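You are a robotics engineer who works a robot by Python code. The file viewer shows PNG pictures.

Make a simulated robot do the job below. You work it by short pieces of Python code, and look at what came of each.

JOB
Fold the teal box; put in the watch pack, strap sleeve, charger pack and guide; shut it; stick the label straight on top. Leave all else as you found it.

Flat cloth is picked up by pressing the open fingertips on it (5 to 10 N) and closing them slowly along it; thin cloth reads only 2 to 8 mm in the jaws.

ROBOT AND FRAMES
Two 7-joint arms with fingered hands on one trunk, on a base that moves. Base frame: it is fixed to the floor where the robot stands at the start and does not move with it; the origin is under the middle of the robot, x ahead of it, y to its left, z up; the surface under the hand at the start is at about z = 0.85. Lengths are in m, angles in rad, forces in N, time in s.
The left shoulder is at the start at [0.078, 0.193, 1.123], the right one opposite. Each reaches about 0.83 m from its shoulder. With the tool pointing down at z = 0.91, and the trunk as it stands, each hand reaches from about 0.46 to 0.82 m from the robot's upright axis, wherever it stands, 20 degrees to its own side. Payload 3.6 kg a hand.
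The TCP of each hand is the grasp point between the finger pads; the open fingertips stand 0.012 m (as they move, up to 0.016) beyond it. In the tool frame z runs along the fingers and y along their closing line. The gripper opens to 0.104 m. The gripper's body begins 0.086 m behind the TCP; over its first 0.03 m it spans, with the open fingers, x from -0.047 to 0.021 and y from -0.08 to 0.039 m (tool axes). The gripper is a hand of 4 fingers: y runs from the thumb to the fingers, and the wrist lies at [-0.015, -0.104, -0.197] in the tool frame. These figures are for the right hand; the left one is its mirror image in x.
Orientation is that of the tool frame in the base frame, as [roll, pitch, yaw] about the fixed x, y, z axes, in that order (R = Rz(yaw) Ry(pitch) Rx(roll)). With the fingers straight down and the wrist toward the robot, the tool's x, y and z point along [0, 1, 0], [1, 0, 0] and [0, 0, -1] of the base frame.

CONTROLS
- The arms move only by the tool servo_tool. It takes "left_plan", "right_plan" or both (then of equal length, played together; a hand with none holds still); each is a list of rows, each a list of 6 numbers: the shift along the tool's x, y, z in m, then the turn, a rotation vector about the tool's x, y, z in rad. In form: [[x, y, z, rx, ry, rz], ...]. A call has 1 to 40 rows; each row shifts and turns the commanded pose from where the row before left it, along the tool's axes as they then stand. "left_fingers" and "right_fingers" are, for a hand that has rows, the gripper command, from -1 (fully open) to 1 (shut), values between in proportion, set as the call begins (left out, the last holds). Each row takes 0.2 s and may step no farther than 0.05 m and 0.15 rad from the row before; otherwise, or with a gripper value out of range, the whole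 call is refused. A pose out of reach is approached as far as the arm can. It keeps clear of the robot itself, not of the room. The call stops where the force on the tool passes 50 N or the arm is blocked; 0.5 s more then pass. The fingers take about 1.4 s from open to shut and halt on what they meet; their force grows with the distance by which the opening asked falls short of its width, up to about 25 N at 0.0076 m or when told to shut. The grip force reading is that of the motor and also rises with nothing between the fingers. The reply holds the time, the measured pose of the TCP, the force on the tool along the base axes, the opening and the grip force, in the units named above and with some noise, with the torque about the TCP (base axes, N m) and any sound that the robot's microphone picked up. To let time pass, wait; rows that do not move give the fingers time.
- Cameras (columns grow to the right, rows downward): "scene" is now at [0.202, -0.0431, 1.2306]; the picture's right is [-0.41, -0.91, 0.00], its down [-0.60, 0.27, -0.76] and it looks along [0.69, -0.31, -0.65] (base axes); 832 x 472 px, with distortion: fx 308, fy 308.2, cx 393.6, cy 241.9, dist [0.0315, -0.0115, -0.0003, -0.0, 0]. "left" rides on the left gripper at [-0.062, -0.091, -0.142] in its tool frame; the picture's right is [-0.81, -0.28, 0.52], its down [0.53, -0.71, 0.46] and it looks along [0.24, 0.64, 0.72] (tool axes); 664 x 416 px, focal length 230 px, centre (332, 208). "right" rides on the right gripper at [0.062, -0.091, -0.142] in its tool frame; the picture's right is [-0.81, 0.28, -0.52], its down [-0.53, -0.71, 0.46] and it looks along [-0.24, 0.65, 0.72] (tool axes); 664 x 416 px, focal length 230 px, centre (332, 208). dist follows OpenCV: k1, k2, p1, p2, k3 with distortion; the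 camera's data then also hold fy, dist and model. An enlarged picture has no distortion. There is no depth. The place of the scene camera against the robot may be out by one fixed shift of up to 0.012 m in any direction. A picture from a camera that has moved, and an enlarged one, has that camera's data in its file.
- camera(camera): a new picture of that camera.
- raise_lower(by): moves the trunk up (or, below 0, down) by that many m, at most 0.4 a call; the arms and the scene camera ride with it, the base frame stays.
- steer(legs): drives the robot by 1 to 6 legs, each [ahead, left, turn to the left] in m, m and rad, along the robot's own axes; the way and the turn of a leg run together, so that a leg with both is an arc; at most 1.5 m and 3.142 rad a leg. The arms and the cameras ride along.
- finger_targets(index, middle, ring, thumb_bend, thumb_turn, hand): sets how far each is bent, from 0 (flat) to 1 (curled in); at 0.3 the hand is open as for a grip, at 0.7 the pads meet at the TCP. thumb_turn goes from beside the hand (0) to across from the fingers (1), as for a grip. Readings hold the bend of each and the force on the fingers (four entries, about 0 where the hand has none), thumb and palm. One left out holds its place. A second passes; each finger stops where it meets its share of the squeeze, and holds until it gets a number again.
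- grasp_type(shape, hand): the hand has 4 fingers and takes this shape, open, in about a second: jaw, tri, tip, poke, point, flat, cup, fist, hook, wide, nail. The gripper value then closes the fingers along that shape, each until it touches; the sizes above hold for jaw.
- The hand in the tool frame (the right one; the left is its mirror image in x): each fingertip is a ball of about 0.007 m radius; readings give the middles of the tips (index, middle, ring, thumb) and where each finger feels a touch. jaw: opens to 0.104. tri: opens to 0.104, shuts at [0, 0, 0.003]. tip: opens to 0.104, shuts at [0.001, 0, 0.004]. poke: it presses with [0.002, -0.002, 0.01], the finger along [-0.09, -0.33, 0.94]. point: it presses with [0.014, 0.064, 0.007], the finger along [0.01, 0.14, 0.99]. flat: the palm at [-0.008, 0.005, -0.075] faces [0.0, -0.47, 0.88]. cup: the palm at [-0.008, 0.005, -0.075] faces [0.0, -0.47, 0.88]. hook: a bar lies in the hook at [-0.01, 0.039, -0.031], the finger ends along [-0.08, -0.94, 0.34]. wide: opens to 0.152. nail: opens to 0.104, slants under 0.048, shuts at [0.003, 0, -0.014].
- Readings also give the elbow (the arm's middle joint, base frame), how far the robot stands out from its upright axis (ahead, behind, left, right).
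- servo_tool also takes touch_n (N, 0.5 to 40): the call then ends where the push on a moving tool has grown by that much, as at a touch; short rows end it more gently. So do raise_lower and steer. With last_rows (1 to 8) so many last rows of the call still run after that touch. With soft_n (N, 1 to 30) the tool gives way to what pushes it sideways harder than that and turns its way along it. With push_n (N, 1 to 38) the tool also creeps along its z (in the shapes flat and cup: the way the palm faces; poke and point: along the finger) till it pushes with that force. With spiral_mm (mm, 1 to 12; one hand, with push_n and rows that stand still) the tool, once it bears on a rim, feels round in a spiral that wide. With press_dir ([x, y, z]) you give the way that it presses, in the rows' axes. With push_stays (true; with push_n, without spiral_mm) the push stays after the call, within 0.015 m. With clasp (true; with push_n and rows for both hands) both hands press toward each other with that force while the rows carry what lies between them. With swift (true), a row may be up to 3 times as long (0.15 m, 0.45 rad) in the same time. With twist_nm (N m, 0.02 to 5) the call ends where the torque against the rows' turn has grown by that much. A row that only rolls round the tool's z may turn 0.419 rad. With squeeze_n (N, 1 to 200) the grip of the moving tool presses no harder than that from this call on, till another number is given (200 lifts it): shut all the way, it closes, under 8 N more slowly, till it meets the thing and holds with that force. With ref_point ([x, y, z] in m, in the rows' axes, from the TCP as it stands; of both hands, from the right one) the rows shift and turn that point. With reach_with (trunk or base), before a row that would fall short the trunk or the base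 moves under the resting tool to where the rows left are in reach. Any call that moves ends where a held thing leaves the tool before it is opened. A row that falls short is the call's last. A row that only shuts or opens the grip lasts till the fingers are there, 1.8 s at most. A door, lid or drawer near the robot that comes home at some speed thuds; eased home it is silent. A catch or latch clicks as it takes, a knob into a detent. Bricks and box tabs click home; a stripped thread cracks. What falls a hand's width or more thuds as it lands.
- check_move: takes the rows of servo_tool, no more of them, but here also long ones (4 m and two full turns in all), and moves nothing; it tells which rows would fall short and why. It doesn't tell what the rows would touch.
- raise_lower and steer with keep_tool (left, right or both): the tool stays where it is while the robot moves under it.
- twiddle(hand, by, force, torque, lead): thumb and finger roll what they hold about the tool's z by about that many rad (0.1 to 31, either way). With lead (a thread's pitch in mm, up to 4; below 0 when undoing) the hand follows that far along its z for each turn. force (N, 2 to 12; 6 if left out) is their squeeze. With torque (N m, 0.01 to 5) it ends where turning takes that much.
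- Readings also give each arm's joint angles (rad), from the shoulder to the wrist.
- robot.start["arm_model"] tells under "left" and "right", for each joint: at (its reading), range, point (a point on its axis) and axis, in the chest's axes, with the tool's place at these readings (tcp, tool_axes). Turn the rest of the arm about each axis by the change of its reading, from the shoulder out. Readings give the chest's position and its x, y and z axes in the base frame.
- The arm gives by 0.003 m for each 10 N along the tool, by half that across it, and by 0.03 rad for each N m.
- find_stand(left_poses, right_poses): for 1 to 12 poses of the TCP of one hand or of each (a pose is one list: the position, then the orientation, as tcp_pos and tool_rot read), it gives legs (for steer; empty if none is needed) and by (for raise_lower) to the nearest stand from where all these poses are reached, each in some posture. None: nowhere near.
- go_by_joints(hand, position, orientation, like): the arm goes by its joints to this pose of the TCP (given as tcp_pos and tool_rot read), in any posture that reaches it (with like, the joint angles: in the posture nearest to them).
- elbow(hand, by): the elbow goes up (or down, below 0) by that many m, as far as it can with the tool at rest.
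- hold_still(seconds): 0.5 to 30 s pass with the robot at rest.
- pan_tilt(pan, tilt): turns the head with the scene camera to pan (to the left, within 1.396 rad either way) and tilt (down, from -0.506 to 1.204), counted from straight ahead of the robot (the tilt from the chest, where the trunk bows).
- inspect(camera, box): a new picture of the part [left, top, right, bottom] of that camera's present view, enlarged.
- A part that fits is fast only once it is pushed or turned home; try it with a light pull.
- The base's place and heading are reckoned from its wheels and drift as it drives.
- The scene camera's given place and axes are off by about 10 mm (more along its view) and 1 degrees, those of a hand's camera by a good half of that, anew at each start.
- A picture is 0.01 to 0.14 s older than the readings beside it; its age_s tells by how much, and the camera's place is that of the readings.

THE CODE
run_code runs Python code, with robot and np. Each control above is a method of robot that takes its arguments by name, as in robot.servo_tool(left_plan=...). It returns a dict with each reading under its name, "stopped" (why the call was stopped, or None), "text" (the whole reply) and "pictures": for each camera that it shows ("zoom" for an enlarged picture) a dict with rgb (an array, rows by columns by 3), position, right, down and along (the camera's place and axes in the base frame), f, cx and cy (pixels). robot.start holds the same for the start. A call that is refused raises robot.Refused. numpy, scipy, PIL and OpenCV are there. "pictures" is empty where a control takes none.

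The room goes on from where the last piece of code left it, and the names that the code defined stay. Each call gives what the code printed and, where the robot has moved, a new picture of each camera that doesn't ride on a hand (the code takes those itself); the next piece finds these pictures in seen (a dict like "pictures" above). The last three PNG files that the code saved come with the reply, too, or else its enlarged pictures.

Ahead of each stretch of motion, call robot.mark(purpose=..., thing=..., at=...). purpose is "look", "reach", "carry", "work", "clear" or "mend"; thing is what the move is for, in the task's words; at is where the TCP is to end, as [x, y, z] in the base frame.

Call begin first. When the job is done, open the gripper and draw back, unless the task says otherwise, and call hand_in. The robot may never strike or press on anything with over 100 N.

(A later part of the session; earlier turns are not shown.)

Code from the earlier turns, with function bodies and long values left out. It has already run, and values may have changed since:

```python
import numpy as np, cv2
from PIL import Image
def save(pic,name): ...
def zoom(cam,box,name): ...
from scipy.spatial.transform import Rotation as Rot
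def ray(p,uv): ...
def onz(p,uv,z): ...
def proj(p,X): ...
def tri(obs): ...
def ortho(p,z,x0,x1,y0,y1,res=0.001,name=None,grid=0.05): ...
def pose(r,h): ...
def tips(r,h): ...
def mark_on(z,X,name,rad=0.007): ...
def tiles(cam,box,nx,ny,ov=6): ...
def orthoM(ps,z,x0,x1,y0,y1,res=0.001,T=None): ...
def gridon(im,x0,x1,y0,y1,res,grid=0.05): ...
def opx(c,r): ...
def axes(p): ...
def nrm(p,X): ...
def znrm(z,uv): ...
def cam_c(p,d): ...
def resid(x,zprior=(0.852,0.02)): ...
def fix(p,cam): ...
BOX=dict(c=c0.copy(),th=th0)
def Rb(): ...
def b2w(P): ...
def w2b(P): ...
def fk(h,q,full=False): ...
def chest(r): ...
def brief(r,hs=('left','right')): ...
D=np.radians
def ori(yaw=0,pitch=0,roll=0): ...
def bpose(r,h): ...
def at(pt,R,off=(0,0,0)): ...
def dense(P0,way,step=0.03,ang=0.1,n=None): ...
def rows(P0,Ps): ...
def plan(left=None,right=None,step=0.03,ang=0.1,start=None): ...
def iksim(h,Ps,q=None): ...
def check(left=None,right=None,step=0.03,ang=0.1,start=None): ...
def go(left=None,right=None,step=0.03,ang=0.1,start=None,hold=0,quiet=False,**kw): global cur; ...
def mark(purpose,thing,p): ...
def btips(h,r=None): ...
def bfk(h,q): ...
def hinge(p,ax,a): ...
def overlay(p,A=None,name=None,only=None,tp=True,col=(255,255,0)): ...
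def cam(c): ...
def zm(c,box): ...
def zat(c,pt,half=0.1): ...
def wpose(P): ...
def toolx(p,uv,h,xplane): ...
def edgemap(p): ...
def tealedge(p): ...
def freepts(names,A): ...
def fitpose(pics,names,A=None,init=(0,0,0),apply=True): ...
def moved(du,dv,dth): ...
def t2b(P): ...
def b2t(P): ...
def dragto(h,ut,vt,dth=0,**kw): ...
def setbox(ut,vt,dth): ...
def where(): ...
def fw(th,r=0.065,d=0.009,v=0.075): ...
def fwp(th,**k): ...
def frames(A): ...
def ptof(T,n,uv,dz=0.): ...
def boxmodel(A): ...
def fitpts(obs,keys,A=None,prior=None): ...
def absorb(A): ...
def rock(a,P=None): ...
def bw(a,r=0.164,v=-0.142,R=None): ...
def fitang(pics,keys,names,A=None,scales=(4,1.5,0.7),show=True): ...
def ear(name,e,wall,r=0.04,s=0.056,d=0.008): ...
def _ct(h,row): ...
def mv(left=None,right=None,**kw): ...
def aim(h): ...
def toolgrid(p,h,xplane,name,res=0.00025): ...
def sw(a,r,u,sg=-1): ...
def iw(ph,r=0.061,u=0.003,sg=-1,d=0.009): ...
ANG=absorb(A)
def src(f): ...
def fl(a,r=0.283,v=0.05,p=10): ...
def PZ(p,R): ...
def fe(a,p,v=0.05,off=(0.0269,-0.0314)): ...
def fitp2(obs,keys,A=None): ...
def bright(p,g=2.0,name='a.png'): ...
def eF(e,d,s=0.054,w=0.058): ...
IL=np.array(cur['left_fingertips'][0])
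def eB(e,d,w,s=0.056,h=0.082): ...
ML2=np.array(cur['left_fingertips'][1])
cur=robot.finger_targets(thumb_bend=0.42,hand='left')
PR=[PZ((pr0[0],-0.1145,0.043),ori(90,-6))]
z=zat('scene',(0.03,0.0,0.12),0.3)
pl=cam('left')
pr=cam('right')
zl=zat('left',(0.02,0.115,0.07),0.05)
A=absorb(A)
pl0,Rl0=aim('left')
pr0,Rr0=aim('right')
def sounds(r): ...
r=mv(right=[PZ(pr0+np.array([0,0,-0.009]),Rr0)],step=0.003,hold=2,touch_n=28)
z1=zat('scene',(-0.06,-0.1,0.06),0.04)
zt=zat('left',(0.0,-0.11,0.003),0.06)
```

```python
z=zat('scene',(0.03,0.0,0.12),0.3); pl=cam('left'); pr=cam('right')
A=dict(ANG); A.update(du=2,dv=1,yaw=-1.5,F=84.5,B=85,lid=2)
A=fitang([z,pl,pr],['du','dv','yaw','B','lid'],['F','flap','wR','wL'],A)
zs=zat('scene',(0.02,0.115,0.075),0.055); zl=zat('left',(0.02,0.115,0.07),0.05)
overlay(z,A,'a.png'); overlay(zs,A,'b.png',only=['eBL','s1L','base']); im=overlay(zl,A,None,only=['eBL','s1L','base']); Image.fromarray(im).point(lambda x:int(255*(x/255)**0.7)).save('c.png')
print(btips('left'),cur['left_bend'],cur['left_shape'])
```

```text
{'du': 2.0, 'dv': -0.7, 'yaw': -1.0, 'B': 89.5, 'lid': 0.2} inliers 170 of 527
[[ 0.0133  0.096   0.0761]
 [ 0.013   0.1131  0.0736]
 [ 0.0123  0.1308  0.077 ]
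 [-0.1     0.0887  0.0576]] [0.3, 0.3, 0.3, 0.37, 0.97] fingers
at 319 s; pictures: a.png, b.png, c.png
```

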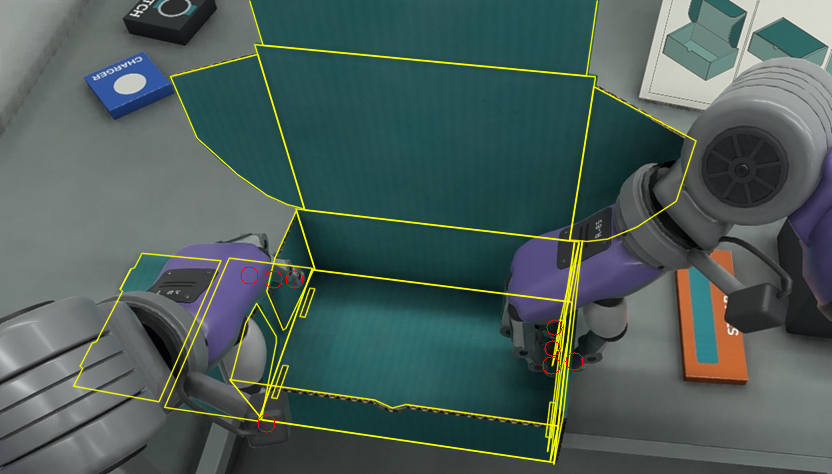

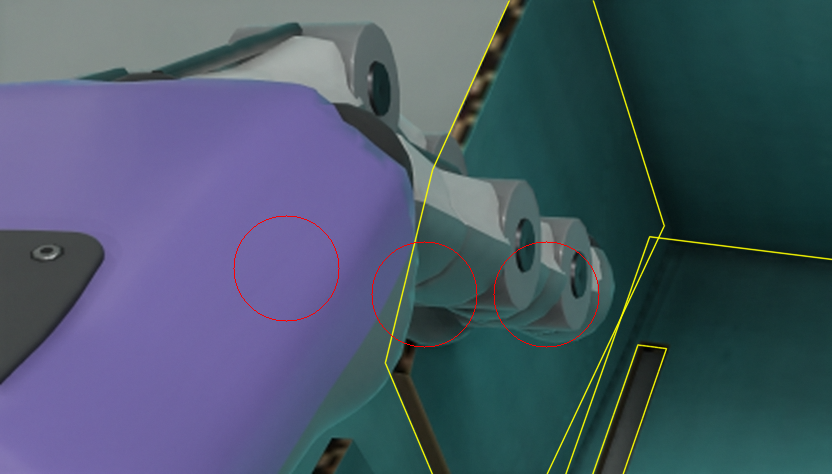

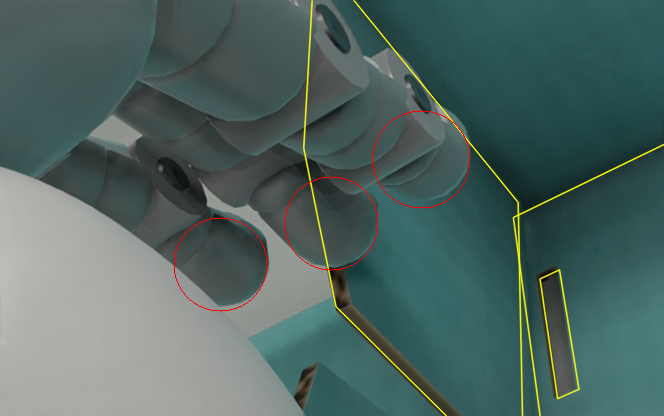

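```python
A=absorb(A); ANG.update(A); ANG['eBL']=86.5
RE=ori(5,10,-4); print(btips('left'))
PL=[at((0.013,0.116,0.083),RE,ML2),at((0.0245,0.1178,0.0865),RE,ML2),at((0.0255,0.1178,0.0822),RE,ML2)]
mark('reach','left back ear of the teal box',PL[-1][0])
r=mv(left=PL,step=0.006,left_fingers=-1,hold=1)
print(btips('left'),cur['left_touch'])
zl=zat('left',(0.03,0.115,0.07),0.05); im=overlay(zl,None,None,only=['eBL','s1L','base']); Image.fromarray(im).point(lambda x:int(255*(x/255)**0.7)).save('c.png')
```

```text
[[ 0.0097  0.0969  0.0761]
 [ 0.0091  0.114   0.0736]
 [ 0.0081  0.1316  0.077 ]
 [-0.1035  0.0876  0.0576]]
left tcp(b) [-0.0354  0.1012  0.0792] F(b) [-3.6  0.3  3.1] gap 0.1011 ff [0.0, 0.0, 0.1, 0.0, 3.5, 0.0] elbow(b) [-0.385  0.311  0.253] q [0.759, 0.908, -1.002, 2.194, 0.246, -1.105, 1.077]
[[ 0.0229  0.1009  0.0861]
 [ 0.0218  0.1175  0.0842]
 [ 0.0197  0.1351  0.0873]
 [-0.0979  0.0943  0.0687]] [None, None, None, [-0.0013, -0.052, -0.0085]]
at 321 s; pictures: scene, c.png
```

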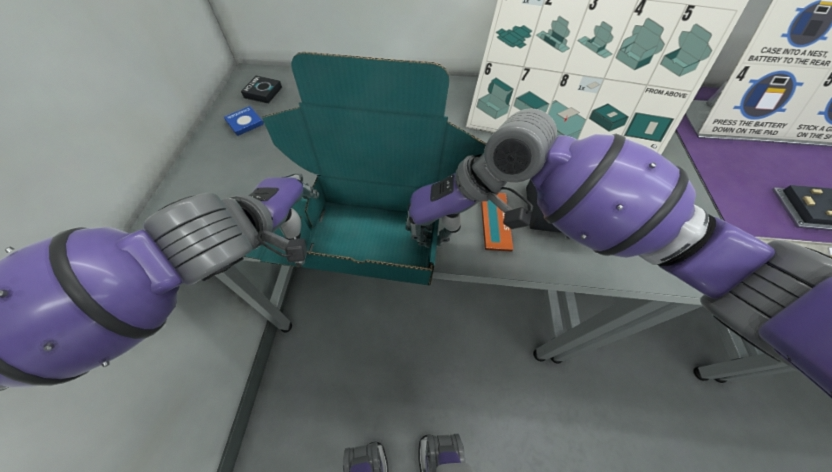

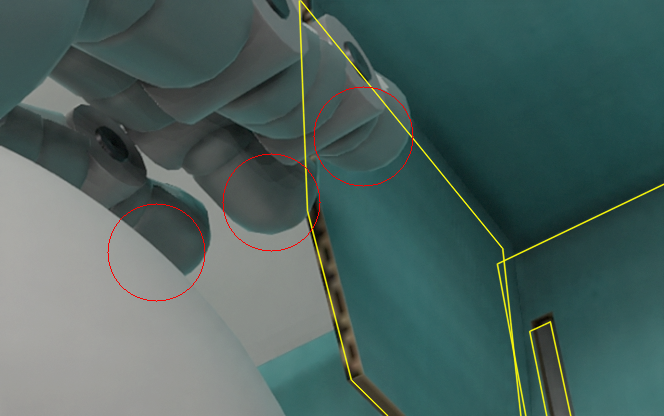

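```python
pl0,Rl0=aim('left'); pr0,Rr0=aim('right'); print(pl0,bpose(cur,'left')[0],pr0,bpose(cur,'right')[0])
PL=[PZ(pl0+np.array([0.001,0,-0.002]),Rl0),PZ(pl0+np.array([0.005,-0.0005,-0.0025]),Rl0)]
PR=[PZ(pr0+np.array([0,0,0.005]),Rr0)]
mark('work','front wall of the teal box',PL[-1][0])
r=mv(left=PL,right=PR,step=0.002,right_fingers=1,squeeze_n=6,hold=2)
print(btips('left'),cur['left_touch'],cur['right_touch'],cur['right_grip_force'])
z=zat('scene',(0.03,0.0,0.12),0.3); pl=cam('left'); pr=cam('right'); z1=zat('scene',(-0.06,-0.1,0.06),0.04)
A=dict(ANG); A.update(du=1,dv=0,yaw=0,F=88,B=89,lid=1)
A=fitang([z,pl,pr],['du','dv','yaw','B','lid','F'],['F','flap','wR','wL'],A)
overlay(z,A,'a.png'); save(z1,'b.png')
zl=zat('left',(0.03,0.115,0.07),0.05); im=overlay(zl,A,None,only=['eBL','s1L','base']); Image.fromarray(im).point(lambda x:int(255*(x/255)**0.7)).save('c.png')
```

```text
[-0.0316  0.1018  0.0774] [-0.0354  0.1012  0.0792] [-0.0074 -0.1168  0.0342] [-0.0078 -0.1157  0.0417]
left tcp(b) [-0.0269  0.1005  0.0758] F(b) [-0.8 -0.   3.4] gap 0.1018 ff [0.0, 2.2, 0.0, 0.1, 0.8, 0.0] elbow(b) [-0.384  0.308  0.25 ] q [0.763, 0.888, -1.004, 2.169, 0.234, -1.096, 1.072]
right tcp(b) [-0.007  -0.1149  0.0416] F(b) [-1.2 -0.5  4. ] gap 0.01 ff [2.7, 1.3, 0.3, 0.0, 4.6, 0.0] elbow(b) [-0.141 -0.441  0.226] q [0.817, 0.661, -0.838, 1.847, 1.11, -1.272, -0.522]
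[[ 0.0314  0.1002  0.083 ]
 [ 0.0302  0.1168  0.0811]
 [ 0.0281  0.1345  0.0842]
 [-0.0896  0.0951  0.0652]] [None, [0.0138, 0.0622, 0.0122], None, [-0.0023, -0.0495, -0.0114]] [[0.0062, 0.0054, 0.0045], [-0.0101, 0.0061, 0.0051], None, [0.0011, -0.003, 0.0023]] 6.3
{'du': 3.0, 'dv': 0.3, 'yaw': -0.1, 'B': 91.9, 'lid': -4.2, 'F': 89.6} inliers 151 of 528
at 323 s; pictures: scene, a.png, b.png, c.png
```

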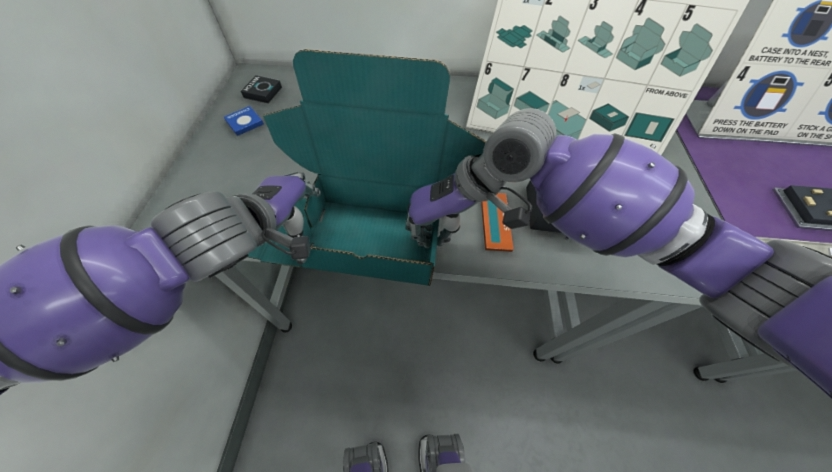

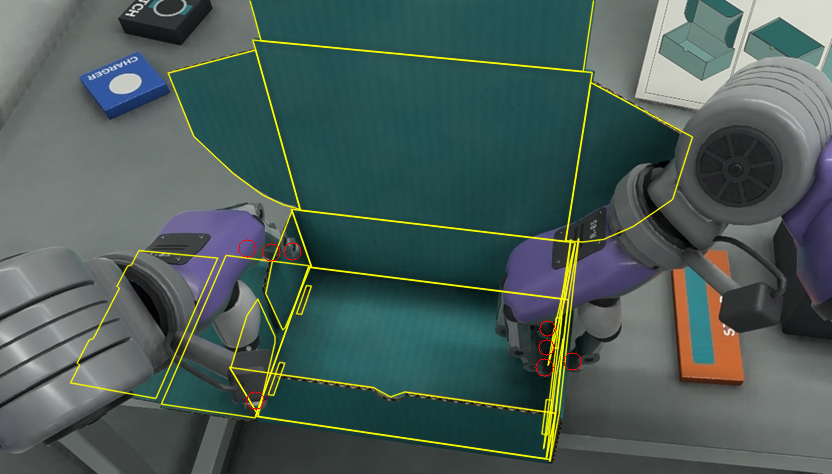

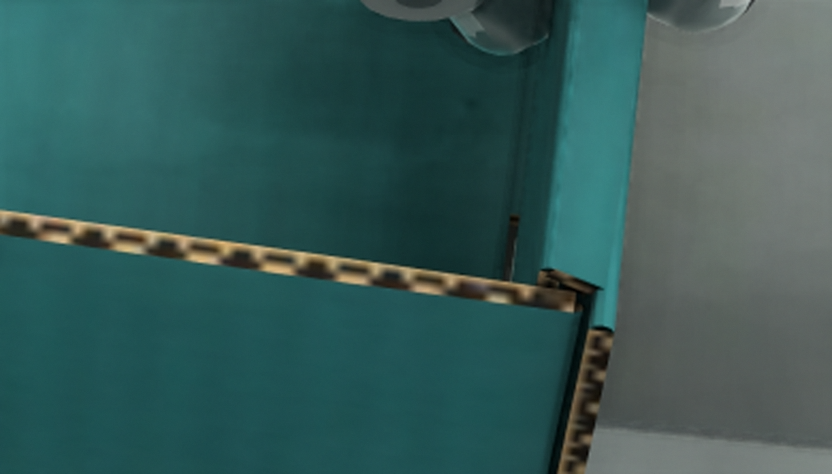

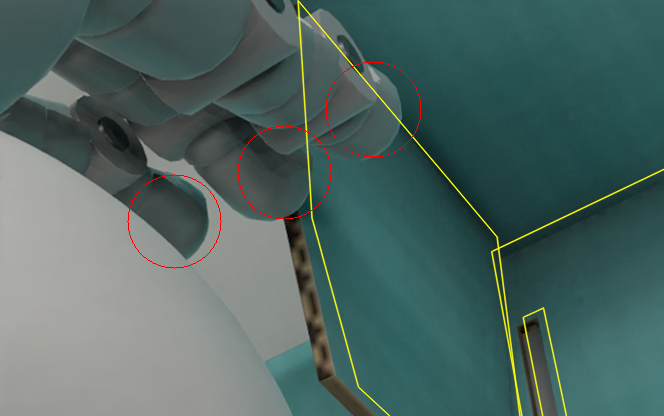

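```python
pr0,Rr0=aim('right')
mark('work','right side wall of the teal box',pr0+np.array([0,0,-0.012]))
r=mv(right=[PZ(pr0+np.array([0,0,-0.001]),Rr0),PZ(pr0+np.array([0,0,-0.012]),Rr0)],step=0.002,right_fingers=1,squeeze_n=200,hold=2); sounds(r); brief(cur,['left']); print(btips('right'),cur['right_touch'])
z1=zat('scene',(-0.06,-0.1,0.06),0.04); zt=zat('left',(0.0,-0.11,0.003),0.06)
save(z1,'b.png'); bright(zt,1.5,'c.png')
```

```text
right tcp(b) [-0.0072 -0.1153  0.0382] F(b) [-1.  -3.1 25.4] gap 0.0097 ff [15.7, 7.3, 0.9, 0.1, 26.7, 0.0] elbow(b) [-0.141 -0.442  0.22 ] q [0.812, 0.658, -0.838, 1.836, 1.108, -1.262, -0.531]
[]
left tcp(b) [-0.0276  0.0999  0.0754] F(b) [-0.1  0.7  1.9] gap 0.1013 ff [0.1, 1.9, 0.0, 0.1, 0.9, 0.0] elbow(b) [-0.384  0.308  0.25 ] q [0.763, 0.887, -1.005, 2.168, 0.237, -1.093, 1.07]
[[-0.014  -0.106   0.0348]
 [ 0.003  -0.105   0.0353]
 [ 0.0189 -0.104   0.039 ]
 [-0.0077 -0.1237  0.0373]] [[0.0069, 0.0062, 0.0025], [-0.0117, 0.005, 0.0013], [-0.0268, 0.0031, 0.0001], [0.0008, -0.0043, 0.0015]]
at 325 s; pictures: scene, b.png, c.png
```

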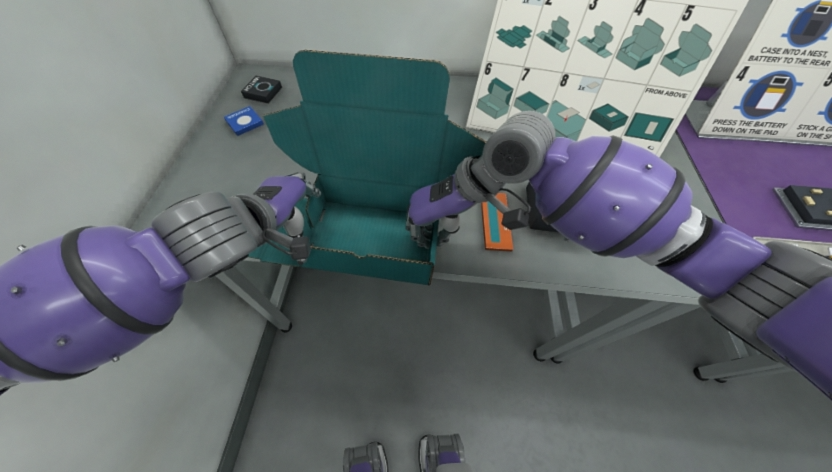

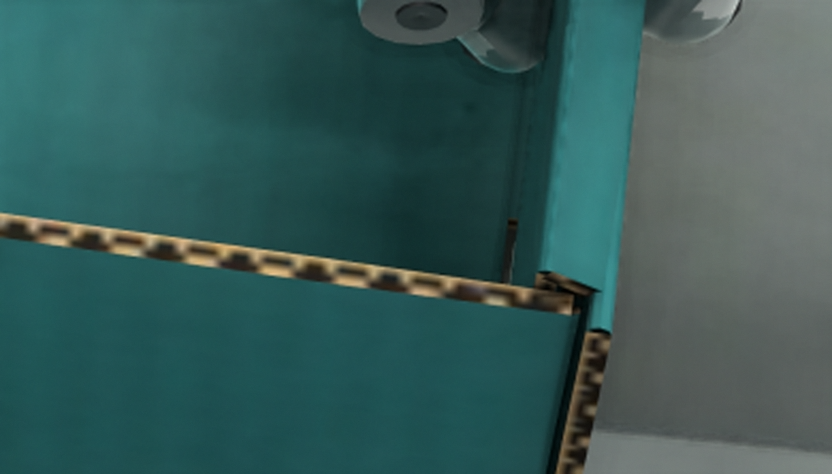

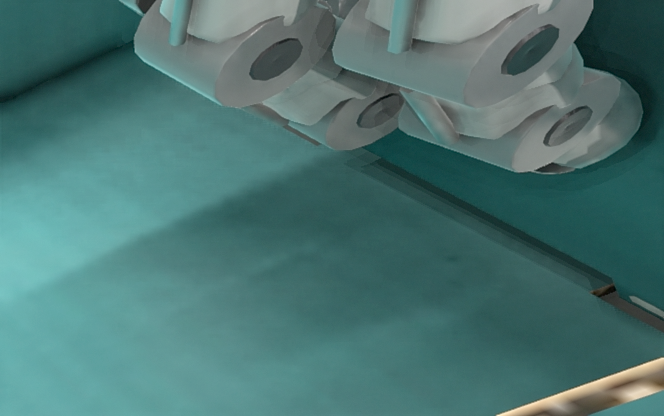

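```python
A.update(B=89,lid=-1,F=91); A=absorb(A); ANG.update(A); where()
pm,Rm=bpose(cur,'right'); print(pm,np.round(Rot.from_matrix(Rm@ori(90,-6).T).as_rotvec()*57.3,1))
def rp(p,ro): return Rot.from_euler('y',-D(ro)).as_matrix()@ori(90,p)
print(np.round(rp(6,20),2))
PR=[PZ((pm[0]+0.001,pm[1],0.038),rp(-3,5)),PZ((pm[0]+0.006,pm[1]-0.0003,0.035),rp(6,18))]
check(right=PR+[PZ((pm[0]+0.006,pm[1],0.018),rp(6,18))])
print(t2b([-0.173,-0.23,0]) if True else None)
```

```text
box in table frame [-0.1167 -0.1105] -3.31
[-0.0101 -0.1156  0.0382] [-0.8 -0.2  2.1]
[[-0.94 -0.04  0.34]
 [ 0.    0.99  0.1 ]
 [-0.34  0.1  -0.93]]
right 6 rows; sim q [ 0.55  0.78 -0.78  1.97  0.92 -0.81 -0.66] err 0.0 elbow end [-0.197 -0.487  0.213] v range [-0.49  -0.449] min w 0.213 wrist [-0.047 -0.24   0.199]
every row is in reach
right 
[-0.0493 -0.1225  0.    ]
at 325 s; pictures: scene
```

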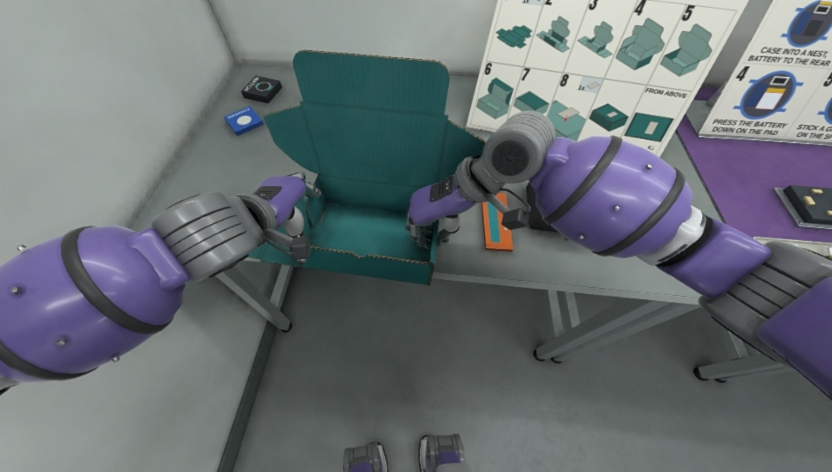

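```python
Rz1=Rot.from_euler('z',D(1.5)).as_matrix()
PR=[PZ((pm[0]+0.0005,pm[1],0.0365),Rz1@rp(-5,1)),PZ((pm[0]+0.002,pm[1],0.033),Rz1@rp(6,18))]
mark('work','right side wall of the teal box',(pm[0]+0.002,pm[1],0.02))
r=mv(right=PR,step=0.005,ang=0.07,right_fingers=1,squeeze_n=7); sounds(r); brief(cur,['left']); print(cur['right_touch'])
if not r['stopped']:
    r=mv(right=[PZ((pm[0]+0.002,pm[1],0.0135),Rz1@rp(6,18))],step=0.003,touch_n=14); sounds(r); brief(cur,['left']); print(btips('right'),cur['right_touch'])
z1=zat('scene',(-0.06,-0.1,0.06),0.06); zt=zat('left',(0.0,-0.11,0.04),0.1); z=zat('scene',(0.03,0.0,0.12),0.3)
overlay(z,None,'a.png'); save(z1,'b.png'); bright(zt,1.5,'c.png')
```

```text
right tcp(b) [-0.0123 -0.1171  0.0347] F(b) [-2.4 -2.3  5.6] gap 0.0091 ff [2.5, 1.1, 0.6, 0.0, 7.5, 0.0] elbow(b) [-0.192 -0.492  0.22 ] q [0.576, 0.796, -0.773, 2.021, 0.939, -0.862, -0.649]
[]
left tcp(b) [-0.0303  0.0996  0.0758] F(b) [-0.7  0.3  3.5] gap 0.101 ff [0.0, 2.0, 0.1, 0.0, 0.7, 0.1] elbow(b) [-0.388  0.307  0.25 ] q [0.761, 0.888, -1.004, 2.169, 0.234, -1.096, 1.072]
[[0.0067, 0.0047, 0.0033], [-0.0112, 0.0049, 0.0039], [-0.0265, 0.0051, -0.0005], [0.0008, -0.0038, 0.0032]]
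right tcp(b) [-0.0078 -0.1161  0.0161] F(b) [-1.2 -1.6  7.8] gap 0.0087 ff [2.8, 1.8, 0.9, 0.1, 7.4, 0.1] elbow(b) [-0.2   -0.489  0.214] q [0.553, 0.784, -0.789, 1.972, 0.929, -0.805, -0.695]
[]
left tcp(b) [-0.0304  0.0998  0.0755] F(b) [-2.5  0.   3. ] gap 0.1001 ff [0.1, 2.3, 0.0, 0.0, 0.8, 0.0] elbow(b) [-0.388  0.307  0.25 ] q [0.763, 0.888, -1.005, 2.169, 0.237, -1.096, 1.072]
[[-0.0118 -0.1051  0.0125]
 [ 0.003  -0.1049  0.0181]
 [ 0.0179 -0.1046  0.0254]
 [-0.007  -0.1251  0.013 ]] [[0.0052, 0.0045, 0.003], [-0.011, 0.0051, 0.0021], [-0.0274, 0.0049, -0.0002], [0.0, -0.0041, 0.0032]]
at 329 s; pictures: scene, a.png, b.png, c.png
```

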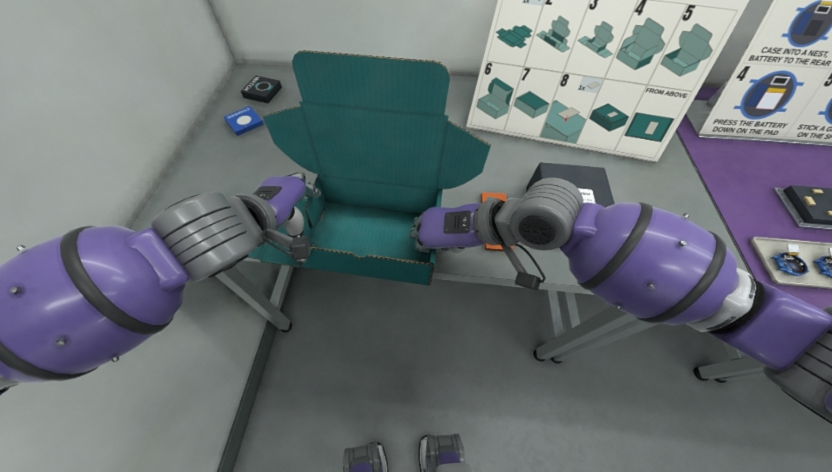

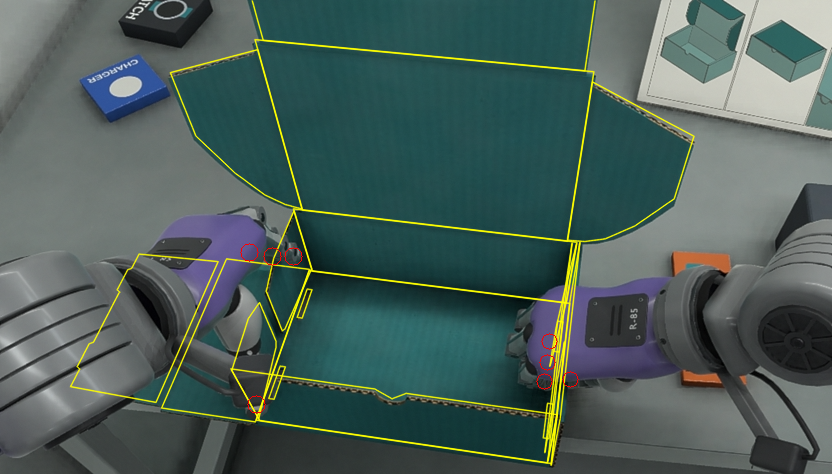

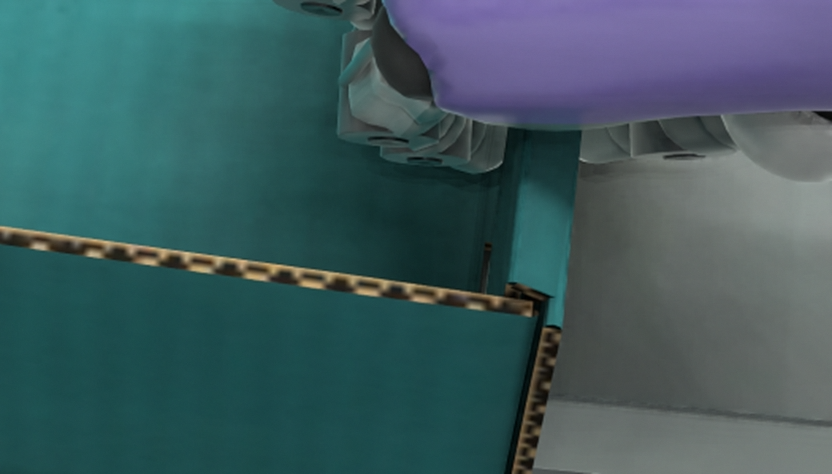

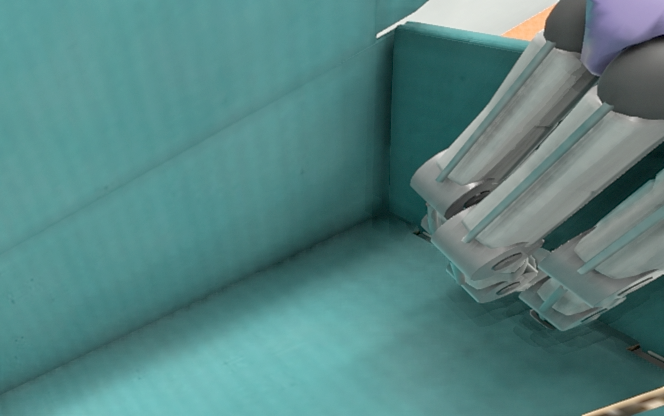

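```python
pr0,Rr0=aim('right'); IRt=np.array(cur['right_fingertips'][0]); tip=pr0+Rr0@IRt+np.array([0,0,0.001]); print(tip)
off=np.array([0.006,0.0,0.003]); piv=pr0+Rr0@off+np.array([0,0,0.001])
PR=[at(piv,Rz1@rp(p,ro),off) for p,ro in((8,21),(10,24),(11,28))]
r=mv(right=PR,step=0.003,ang=0.025,touch_n=16); sounds(r); brief(cur,['left']); print(btips('right'),cur['right_touch'],np.array(cur['right_wrist_torque'])@Rb())
z1=zat('scene',(-0.06,-0.1,0.06),0.06); zt=zat('left',(0.0,-0.11,0.04),0.1); zr=zat('right',(-0.04,-0.115,0.07),0.06)
bright(zr,1.3,'a.png'); save(z1,'b.png'); bright(zt,1.5,'c.png')
```

```text
[-0.0121 -0.1047  0.011 ]
right tcp(b) [-0.0073 -0.1155  0.0175] F(b) [ 4.4  0.6 10.7] gap 0.0086 ff [1.6, 1.7, 0.6, 0.0, 6.5, 12.0] elbow(b) [-0.217 -0.506  0.214] q [0.461, 0.822, -0.773, 2.004, 0.869, -0.618, -0.773]
[]
left tcp(b) [-0.0305  0.1006  0.075 ] F(b) [-1.3 -0.5  3.7] gap 0.0972 ff [0.1, 3.4, 0.0, 0.0, 0.4, 0.0] elbow(b) [-0.388  0.307  0.25 ] q [0.759, 0.888, -1.004, 2.171, 0.23, -1.094, 1.073]
[[-0.0115 -0.1056  0.0142]
 [ 0.0031 -0.1045  0.0207]
 [ 0.0165 -0.1043  0.0311]
 [-0.0075 -0.126   0.012 ]] [[0.0054, 0.0059, 0.0019], [-0.0114, 0.0051, 0.002], [-0.0267, 0.0052, -0.001], [0.0008, -0.0049, 0.0039]] [-0.3018  0.8296 -0.19  ]
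at 331 s; pictures: scene, a.png, b.png, c.png
```

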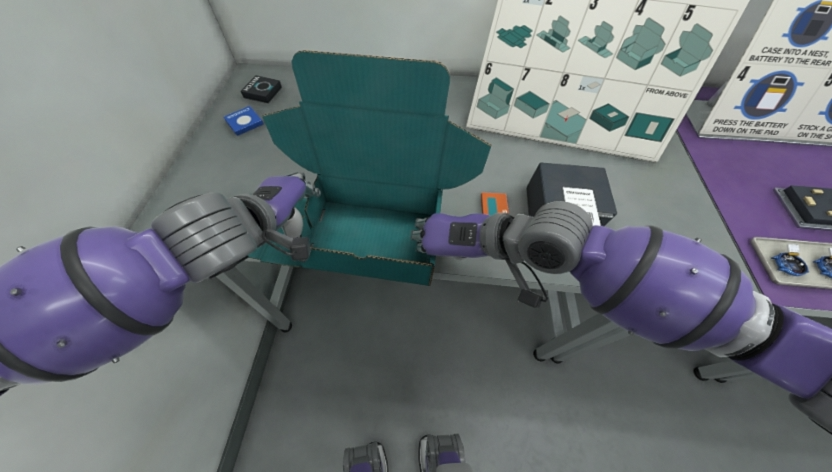

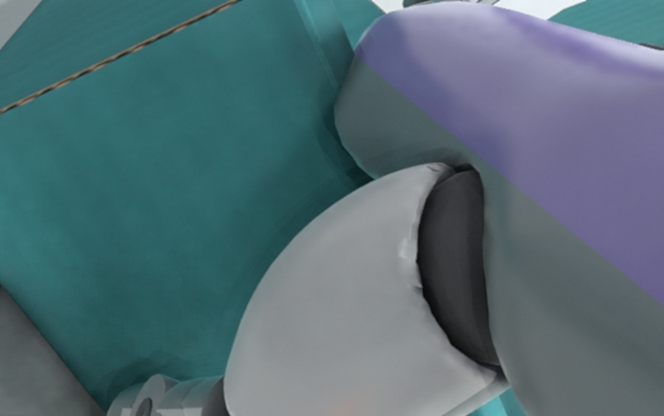

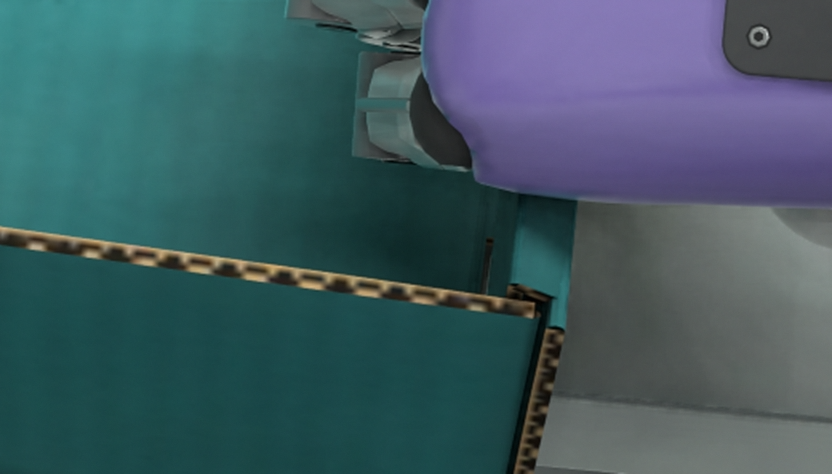

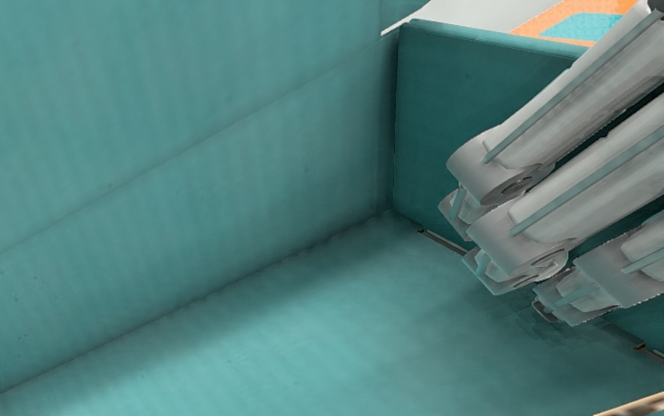

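```python
pr0,Rr0=aim('right'); piv=pr0+Rr0@off
PR=[at(piv+np.array([0.005,0,-0.0065]),Rz1@rp(11,30),off)]
r=mv(right=PR,step=0.0015,ang=0.025,hold=1); sounds(r); print(r['text'][-200:]); brief(cur,['left']); print(btips('right'),cur['right_touch'],np.array(cur['right_wrist_torque'])@Rb())
z1=zat('scene',(-0.06,-0.1,0.06),0.06); zt=zat('left',(0.04,-0.11,0.03),0.07)
save(z1,'b.png'); bright(zt,1.5,'c.png')
```

```text
right tcp(b) [-0.0055 -0.1156  0.0195] F(b) [-0.9 -0.1 23.3] gap 0.0105 ff [1.6, 0.2, 0.5, 0.1, 8.7, 25.5] elbow(b) [-0.217 -0.503  0.211] q [0.438, 0.819, -0.764, 2.007, 0.824, -0.583, -0.78]
[]
ds out: [0.51, 0.26, 0.492, 0.484]
chest position: [-0.0149, -0.2091, 1.2879]
chest axes: [[0.9696, 0.0004, -0.2448], [-0.0004, 1.0, -0.0002], [0.2448, 0.0003, 0.9696]]
head pan, tilt: [-0.101, 1.051]
left tcp(b) [-0.0311  0.1012  0.0749] F(b) [-0.7  0.1  3.5] gap 0.0958 ff [0.0, 2.7, 0.0, 0.0, 1.8, 0.0] elbow(b) [-0.388  0.307  0.25 ] q [0.761, 0.888, -1.005, 2.169, 0.234, -1.094, 1.072]
[[-0.0107 -0.1061  0.0162]
 [ 0.0034 -0.1054  0.0229]
 [ 0.0165 -0.1058  0.0343]
 [-0.0059 -0.1262  0.0137]] [[0.0066, 0.0035, 0.0021], None, [-0.0271, 0.0036, -0.0015], [0.0026, -0.0059, 0.0041]] [-0.4015  1.5283 -0.28  ]
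at 335 s; pictures: scene, b.png, c.png
```

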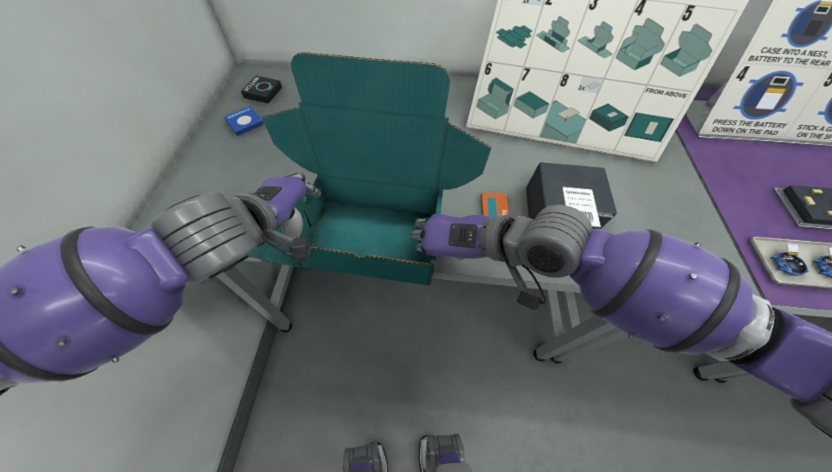

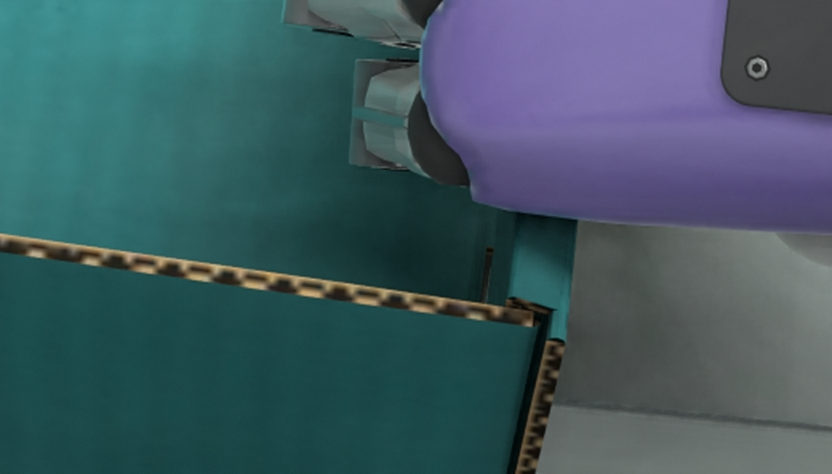

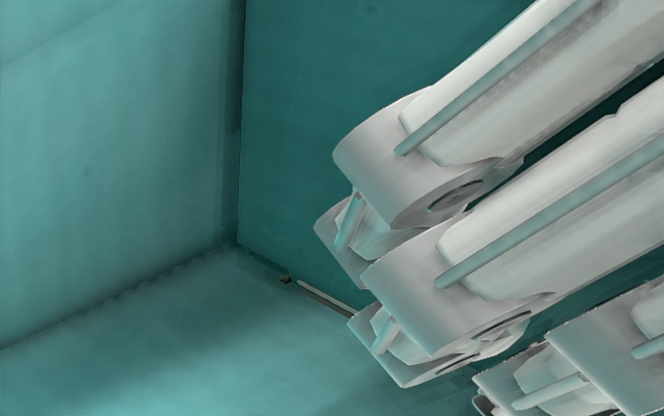

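```python
pr0,Rr0=aim('right'); piv=pr0+Rr0@off
PR=[at(piv+np.array([0.003,0.0,-0.007]),Rz1@rp(12,29.5),off)]
r=mv(right=PR,step=0.0015,ang=0.025,hold=1,touch_n=15,right_fingers=1,squeeze_n=10); sounds(r); print(r['text'][-120:]); brief(cur,['left']); print(btips('right'),cur['right_touch'],np.array(cur['right_wrist_torque'])@Rb())
z1=zat('scene',(-0.06,-0.1,0.06),0.04); zt=zat('left',(0.05,-0.11,0.01),0.04)
save(z1,'b.png'); bright(zt,1.5,'c.png')
```

```text
SOUND heard click, click
right tcp(b) [-0.0044 -0.1134  0.0178] F(b) [-5.2  0.9 36. ] gap 0.0106 ff [2.9, 0.8, 0.5, 0.0, 14.3, 36.9] elbow(b) [-0.218 -0.502  0.213] q [0.452, 0.827, -0.784, 1.988, 0.857, -0.552, -0.808]
['heard: click, click']
0.0003, -0.2438], [-0.0004, 1.0, -0.0005], [0.2438, 0.0006, 0.9698]]
head pan, tilt: [-0.101, 1.051]
heard: click, click
SOUND heard click, click
left tcp(b) [-0.0316  0.0994  0.0759] F(b) [-1.5 -0.4  2.9] gap 0.0937 ff [0.1, 2.4, 0.0, 0.0, 1.2, 0.0] elbow(b) [-0.388  0.307  0.25 ] q [0.761, 0.887, -1.005, 2.169, 0.234, -1.096, 1.073]
[[-0.0096 -0.1039  0.0146]
 [ 0.006  -0.1027  0.0229]
 [ 0.0176 -0.1036  0.0328]
 [-0.0051 -0.1233  0.011 ]] [[0.0065, 0.0044, 0.0018], [-0.0094, 0.0033, 0.0008], [-0.0268, 0.0031, -0.0025], [0.0038, -0.0065, 0.0037]] [-0.7616  1.9683 -0.55  ]
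at 339 s; pictures: scene, b.png, c.png
```

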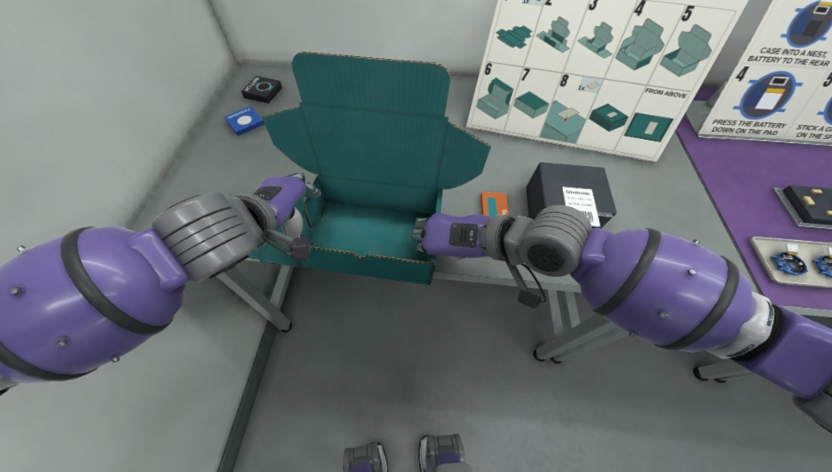

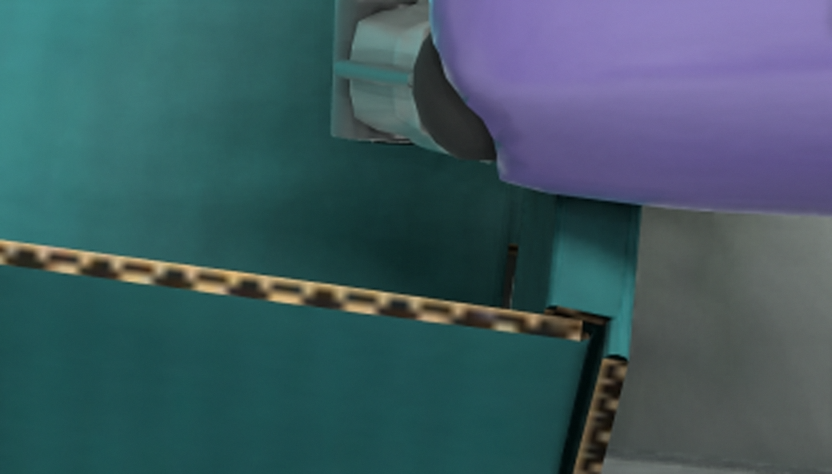

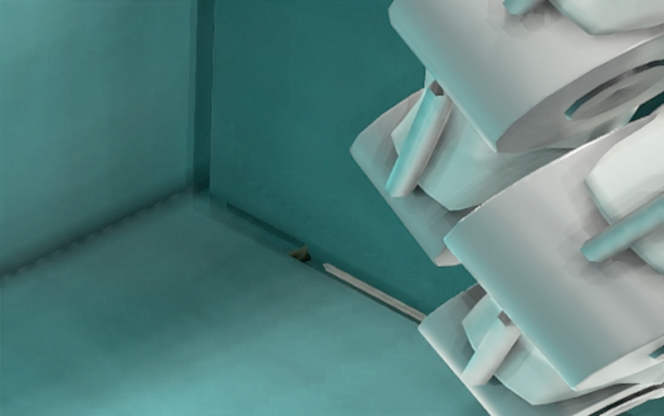

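```python
ANG.update(oR=90,tR=90,iR=90)
z=zat('scene',(0.03,0.0,0.12),0.3); pl=cam('left'); pr=cam('right')
A=dict(ANG); A.update(du=0,dv=0,yaw=0,F=91,B=89,lid=1)
A=fitang([z,pl,pr],['du','dv','yaw','B','lid'],['F','flap','wR','wL'],A); overlay(z,A,'a.png')
A=absorb(A); ANG.update(A); where()
BOX0={k:(v.copy() if hasattr(v,'copy') else v) for k,v in BOX.items()}
pm,Rm=bpose(cur,'right'); piv=pm+Rm@off; print(piv,aim('right')[0]+aim('right')[1]@off)
th=D(7); c,s=np.cos(th),np.sin(th); dd=piv[:2]-np.array([[c,-s],[s,c]])@piv[:2]
moved(dd[0],dd[1],th); where()
print('table edge',t2b([-0.173,-0.23,0]),t2b([-0.173,0.0,0]),t2b([-0.173,0.14,0]),'wall',t2b([-0.3,0.37,0]))
Rzz=lambda d:Rot.from_euler('z',D(d)).as_matrix()
pa,Ra=aim('right'); pm,Rm=bpose(cur,'right'); piv=pm+Rm@off; print(piv)
PR=[at(piv+np.array([-0.001,-0.0015,-0.001]),Rzz(-5.5)@rp(10,26),off),at(piv+np.array([-0.001,-0.002,0]),Rzz(-5.5)@rp(0,12),off),at(piv+np.array([-0.001,-0.002,0.001]),Rzz(1.5)@rp(-5,6),off)]
pl0,Rl0=aim('left')
PL=[PZ(pl0+np.array([-0.004,0,0.03]),Rl0),PZ((0.0,0.17,0.115),ori(-3,12,-2)),at((0.0,0.26,0.075),ori(-8,28),IL),at((-0.09,0.26,0.035),ori(-12,42),IL),at((-0.105,0.25,-0.005),ori(-12,47),IL),at((-0.10,0.248,-0.04),ori(-12,50),IL)]
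check(left=PL,right=PR)
```

```text
{'du': -1.7, 'dv': -0.9, 'yaw': 0.3, 'B': 90.3, 'lid': 0.3} inliers 133 of 527
box in table frame [-0.1184 -0.1113] -3.02
[-0.007  -0.1119  0.0123] [-0.0032 -0.1152 -0.0025]
box in table frame [-0.1321 -0.1106] 3.98
table edge [-0.0491 -0.1163  0.    ] [-0.0331  0.1132  0.    ] [-0.0234  0.2528  0.    ] wall [-0.1341  0.4911  0.    ]
[-0.007  -0.1119  0.0123]
left 17 rows; sim q [-0.12  0.15  0.48  1.27 -0.91  1.02  0.95] err 0.0003 elbow end [-0.513  0.159  0.137] v range [0.159 0.41 ] min w 0.137 wrist [-0.348  0.322 -0.036]
right 17 rows; sim q [ 0.79  0.67 -0.87  1.8   1.11 -1.15 -0.72] err 0.0002 elbow end [-0.191 -0.423  0.221] v range [-0.472 -0.423] min w 0.214 wrist [-0.007 -0.201  0.223]
every row is in reach
left
at 343 s; pictures: scene, a.png
```

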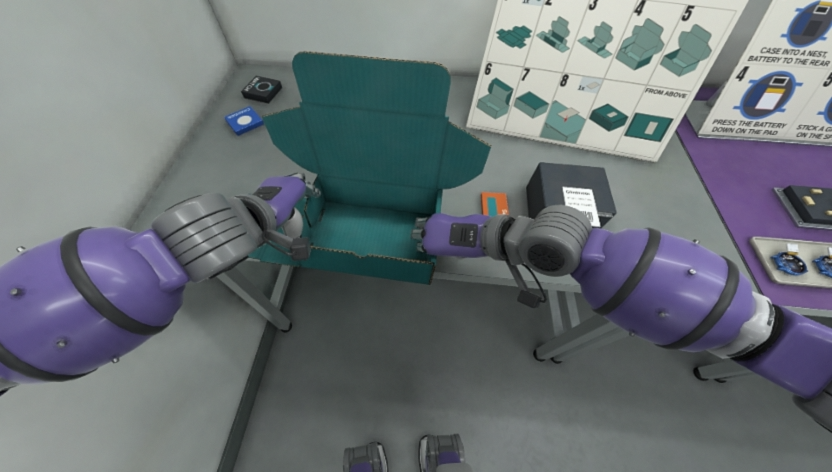

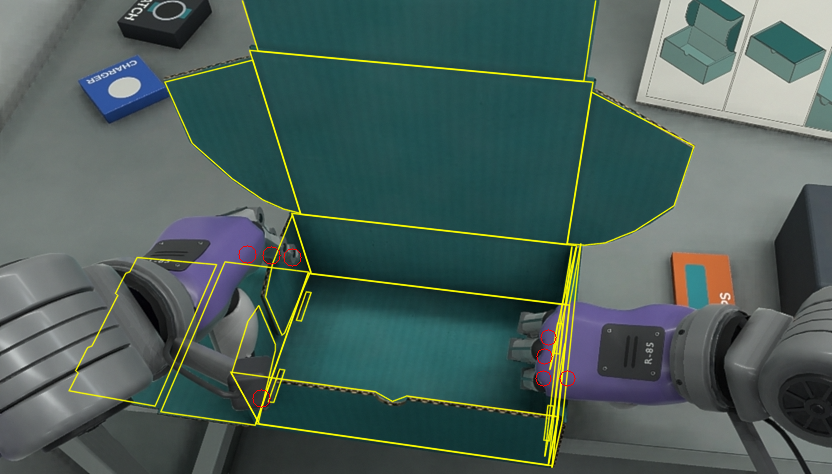

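```python
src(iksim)
def lifts(yaw,p,r):
    v0=0.118+r
    PA=[PZ(pl0+np.array([-0.004,0,0.03]),Rl0),at((0.03,0.17,0.12),ori(yaw*0.4,12,-2),IL),at((-0.03,v0,0.085),ori(yaw*0.8,27),IL),at((-0.098,v0+0.01,0.035),ori(yaw,p-6),IL),at((-0.105,v0+0.012,-0.005),ori(yaw,p-2),IL),at((-0.10,v0+0.01,-0.04),ori(yaw,p),IL)]
    PB=[at((-0.062,v0-0.01,-0.04),ori(yaw,p),IL)]+[at(sw(a,r,-0.06,1)+np.array([0,0.01*np.sin(D(a)),-0.03*np.cos(D(a))]),ori(yaw-(a/90)*15,p-a/90*8),IL) for a in(15,30,45,60,75,90)]
    PC=[at(iw(ph,0.055,u,1),ori(y,pp),IL) for ph,u,y,pp in((0,-.05,-60,37),(30,-.035,-70,35),(60,-.02,-80,31),(96,-.005,-90,25))]
    return PA,PB,PC
for yaw,p,r in((-45,45,0.07),(-35,42,0.1),(-30,40,0.12),(-25,45,0.125)):
    PA,PB,PC=lifts(yaw,p,r); P0,Ps=plan(PA+PB+PC,None,0.03,0.1); s=iksim('left',Ps['left'])
    q=np.array([a[0] for a in s]); el=np.array([a[1][3] for a in s]); wr=np.array([a[1][5] for a in s])
    print(yaw,p,r,'err',round(max(a[2] for a in s),4),'elbow v',np.round(el[:,1].max(),3),'wrist v',np.round(wr[:,1].max(),3),'q5',np.round(q[::3,4],1),'\n q6',np.round(q[::3,5],1),'\n q7',np.round(q[::3,6],1))
```

```text
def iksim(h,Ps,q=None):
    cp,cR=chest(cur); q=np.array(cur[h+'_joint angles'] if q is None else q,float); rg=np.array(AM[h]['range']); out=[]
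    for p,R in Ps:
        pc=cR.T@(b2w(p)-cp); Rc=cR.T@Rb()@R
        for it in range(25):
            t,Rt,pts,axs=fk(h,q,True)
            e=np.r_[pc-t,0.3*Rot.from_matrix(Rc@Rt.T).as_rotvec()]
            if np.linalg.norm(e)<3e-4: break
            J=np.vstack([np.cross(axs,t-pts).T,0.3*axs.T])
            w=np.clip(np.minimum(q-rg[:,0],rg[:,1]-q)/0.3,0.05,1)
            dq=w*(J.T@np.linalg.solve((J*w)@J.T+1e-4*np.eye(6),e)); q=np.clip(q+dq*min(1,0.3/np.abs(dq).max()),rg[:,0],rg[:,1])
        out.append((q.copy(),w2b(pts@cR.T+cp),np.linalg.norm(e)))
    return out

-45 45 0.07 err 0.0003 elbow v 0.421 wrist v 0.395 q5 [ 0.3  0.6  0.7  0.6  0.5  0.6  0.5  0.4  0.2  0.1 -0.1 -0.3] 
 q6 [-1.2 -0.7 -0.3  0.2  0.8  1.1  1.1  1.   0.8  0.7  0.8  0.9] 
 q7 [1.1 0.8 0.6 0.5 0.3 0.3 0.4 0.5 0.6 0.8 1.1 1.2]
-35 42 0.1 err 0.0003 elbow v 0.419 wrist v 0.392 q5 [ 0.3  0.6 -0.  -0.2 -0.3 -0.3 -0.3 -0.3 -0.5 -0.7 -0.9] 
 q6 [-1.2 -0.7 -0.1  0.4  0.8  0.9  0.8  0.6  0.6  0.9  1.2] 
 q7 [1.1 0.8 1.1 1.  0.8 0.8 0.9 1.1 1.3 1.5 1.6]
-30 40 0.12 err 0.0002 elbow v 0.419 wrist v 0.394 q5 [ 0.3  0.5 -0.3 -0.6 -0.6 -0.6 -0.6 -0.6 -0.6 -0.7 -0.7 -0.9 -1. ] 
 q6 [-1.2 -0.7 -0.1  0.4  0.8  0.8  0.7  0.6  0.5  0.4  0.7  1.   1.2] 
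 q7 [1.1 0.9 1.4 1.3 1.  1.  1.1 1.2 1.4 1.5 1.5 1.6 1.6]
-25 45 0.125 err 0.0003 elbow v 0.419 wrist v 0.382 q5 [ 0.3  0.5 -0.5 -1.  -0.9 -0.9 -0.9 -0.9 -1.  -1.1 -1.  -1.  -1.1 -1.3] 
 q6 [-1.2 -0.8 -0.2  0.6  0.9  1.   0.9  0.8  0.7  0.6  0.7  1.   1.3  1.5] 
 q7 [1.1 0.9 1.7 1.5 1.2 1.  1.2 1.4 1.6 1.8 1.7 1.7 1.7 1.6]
at 343 s; pictures: none, as the robot has not moved
```

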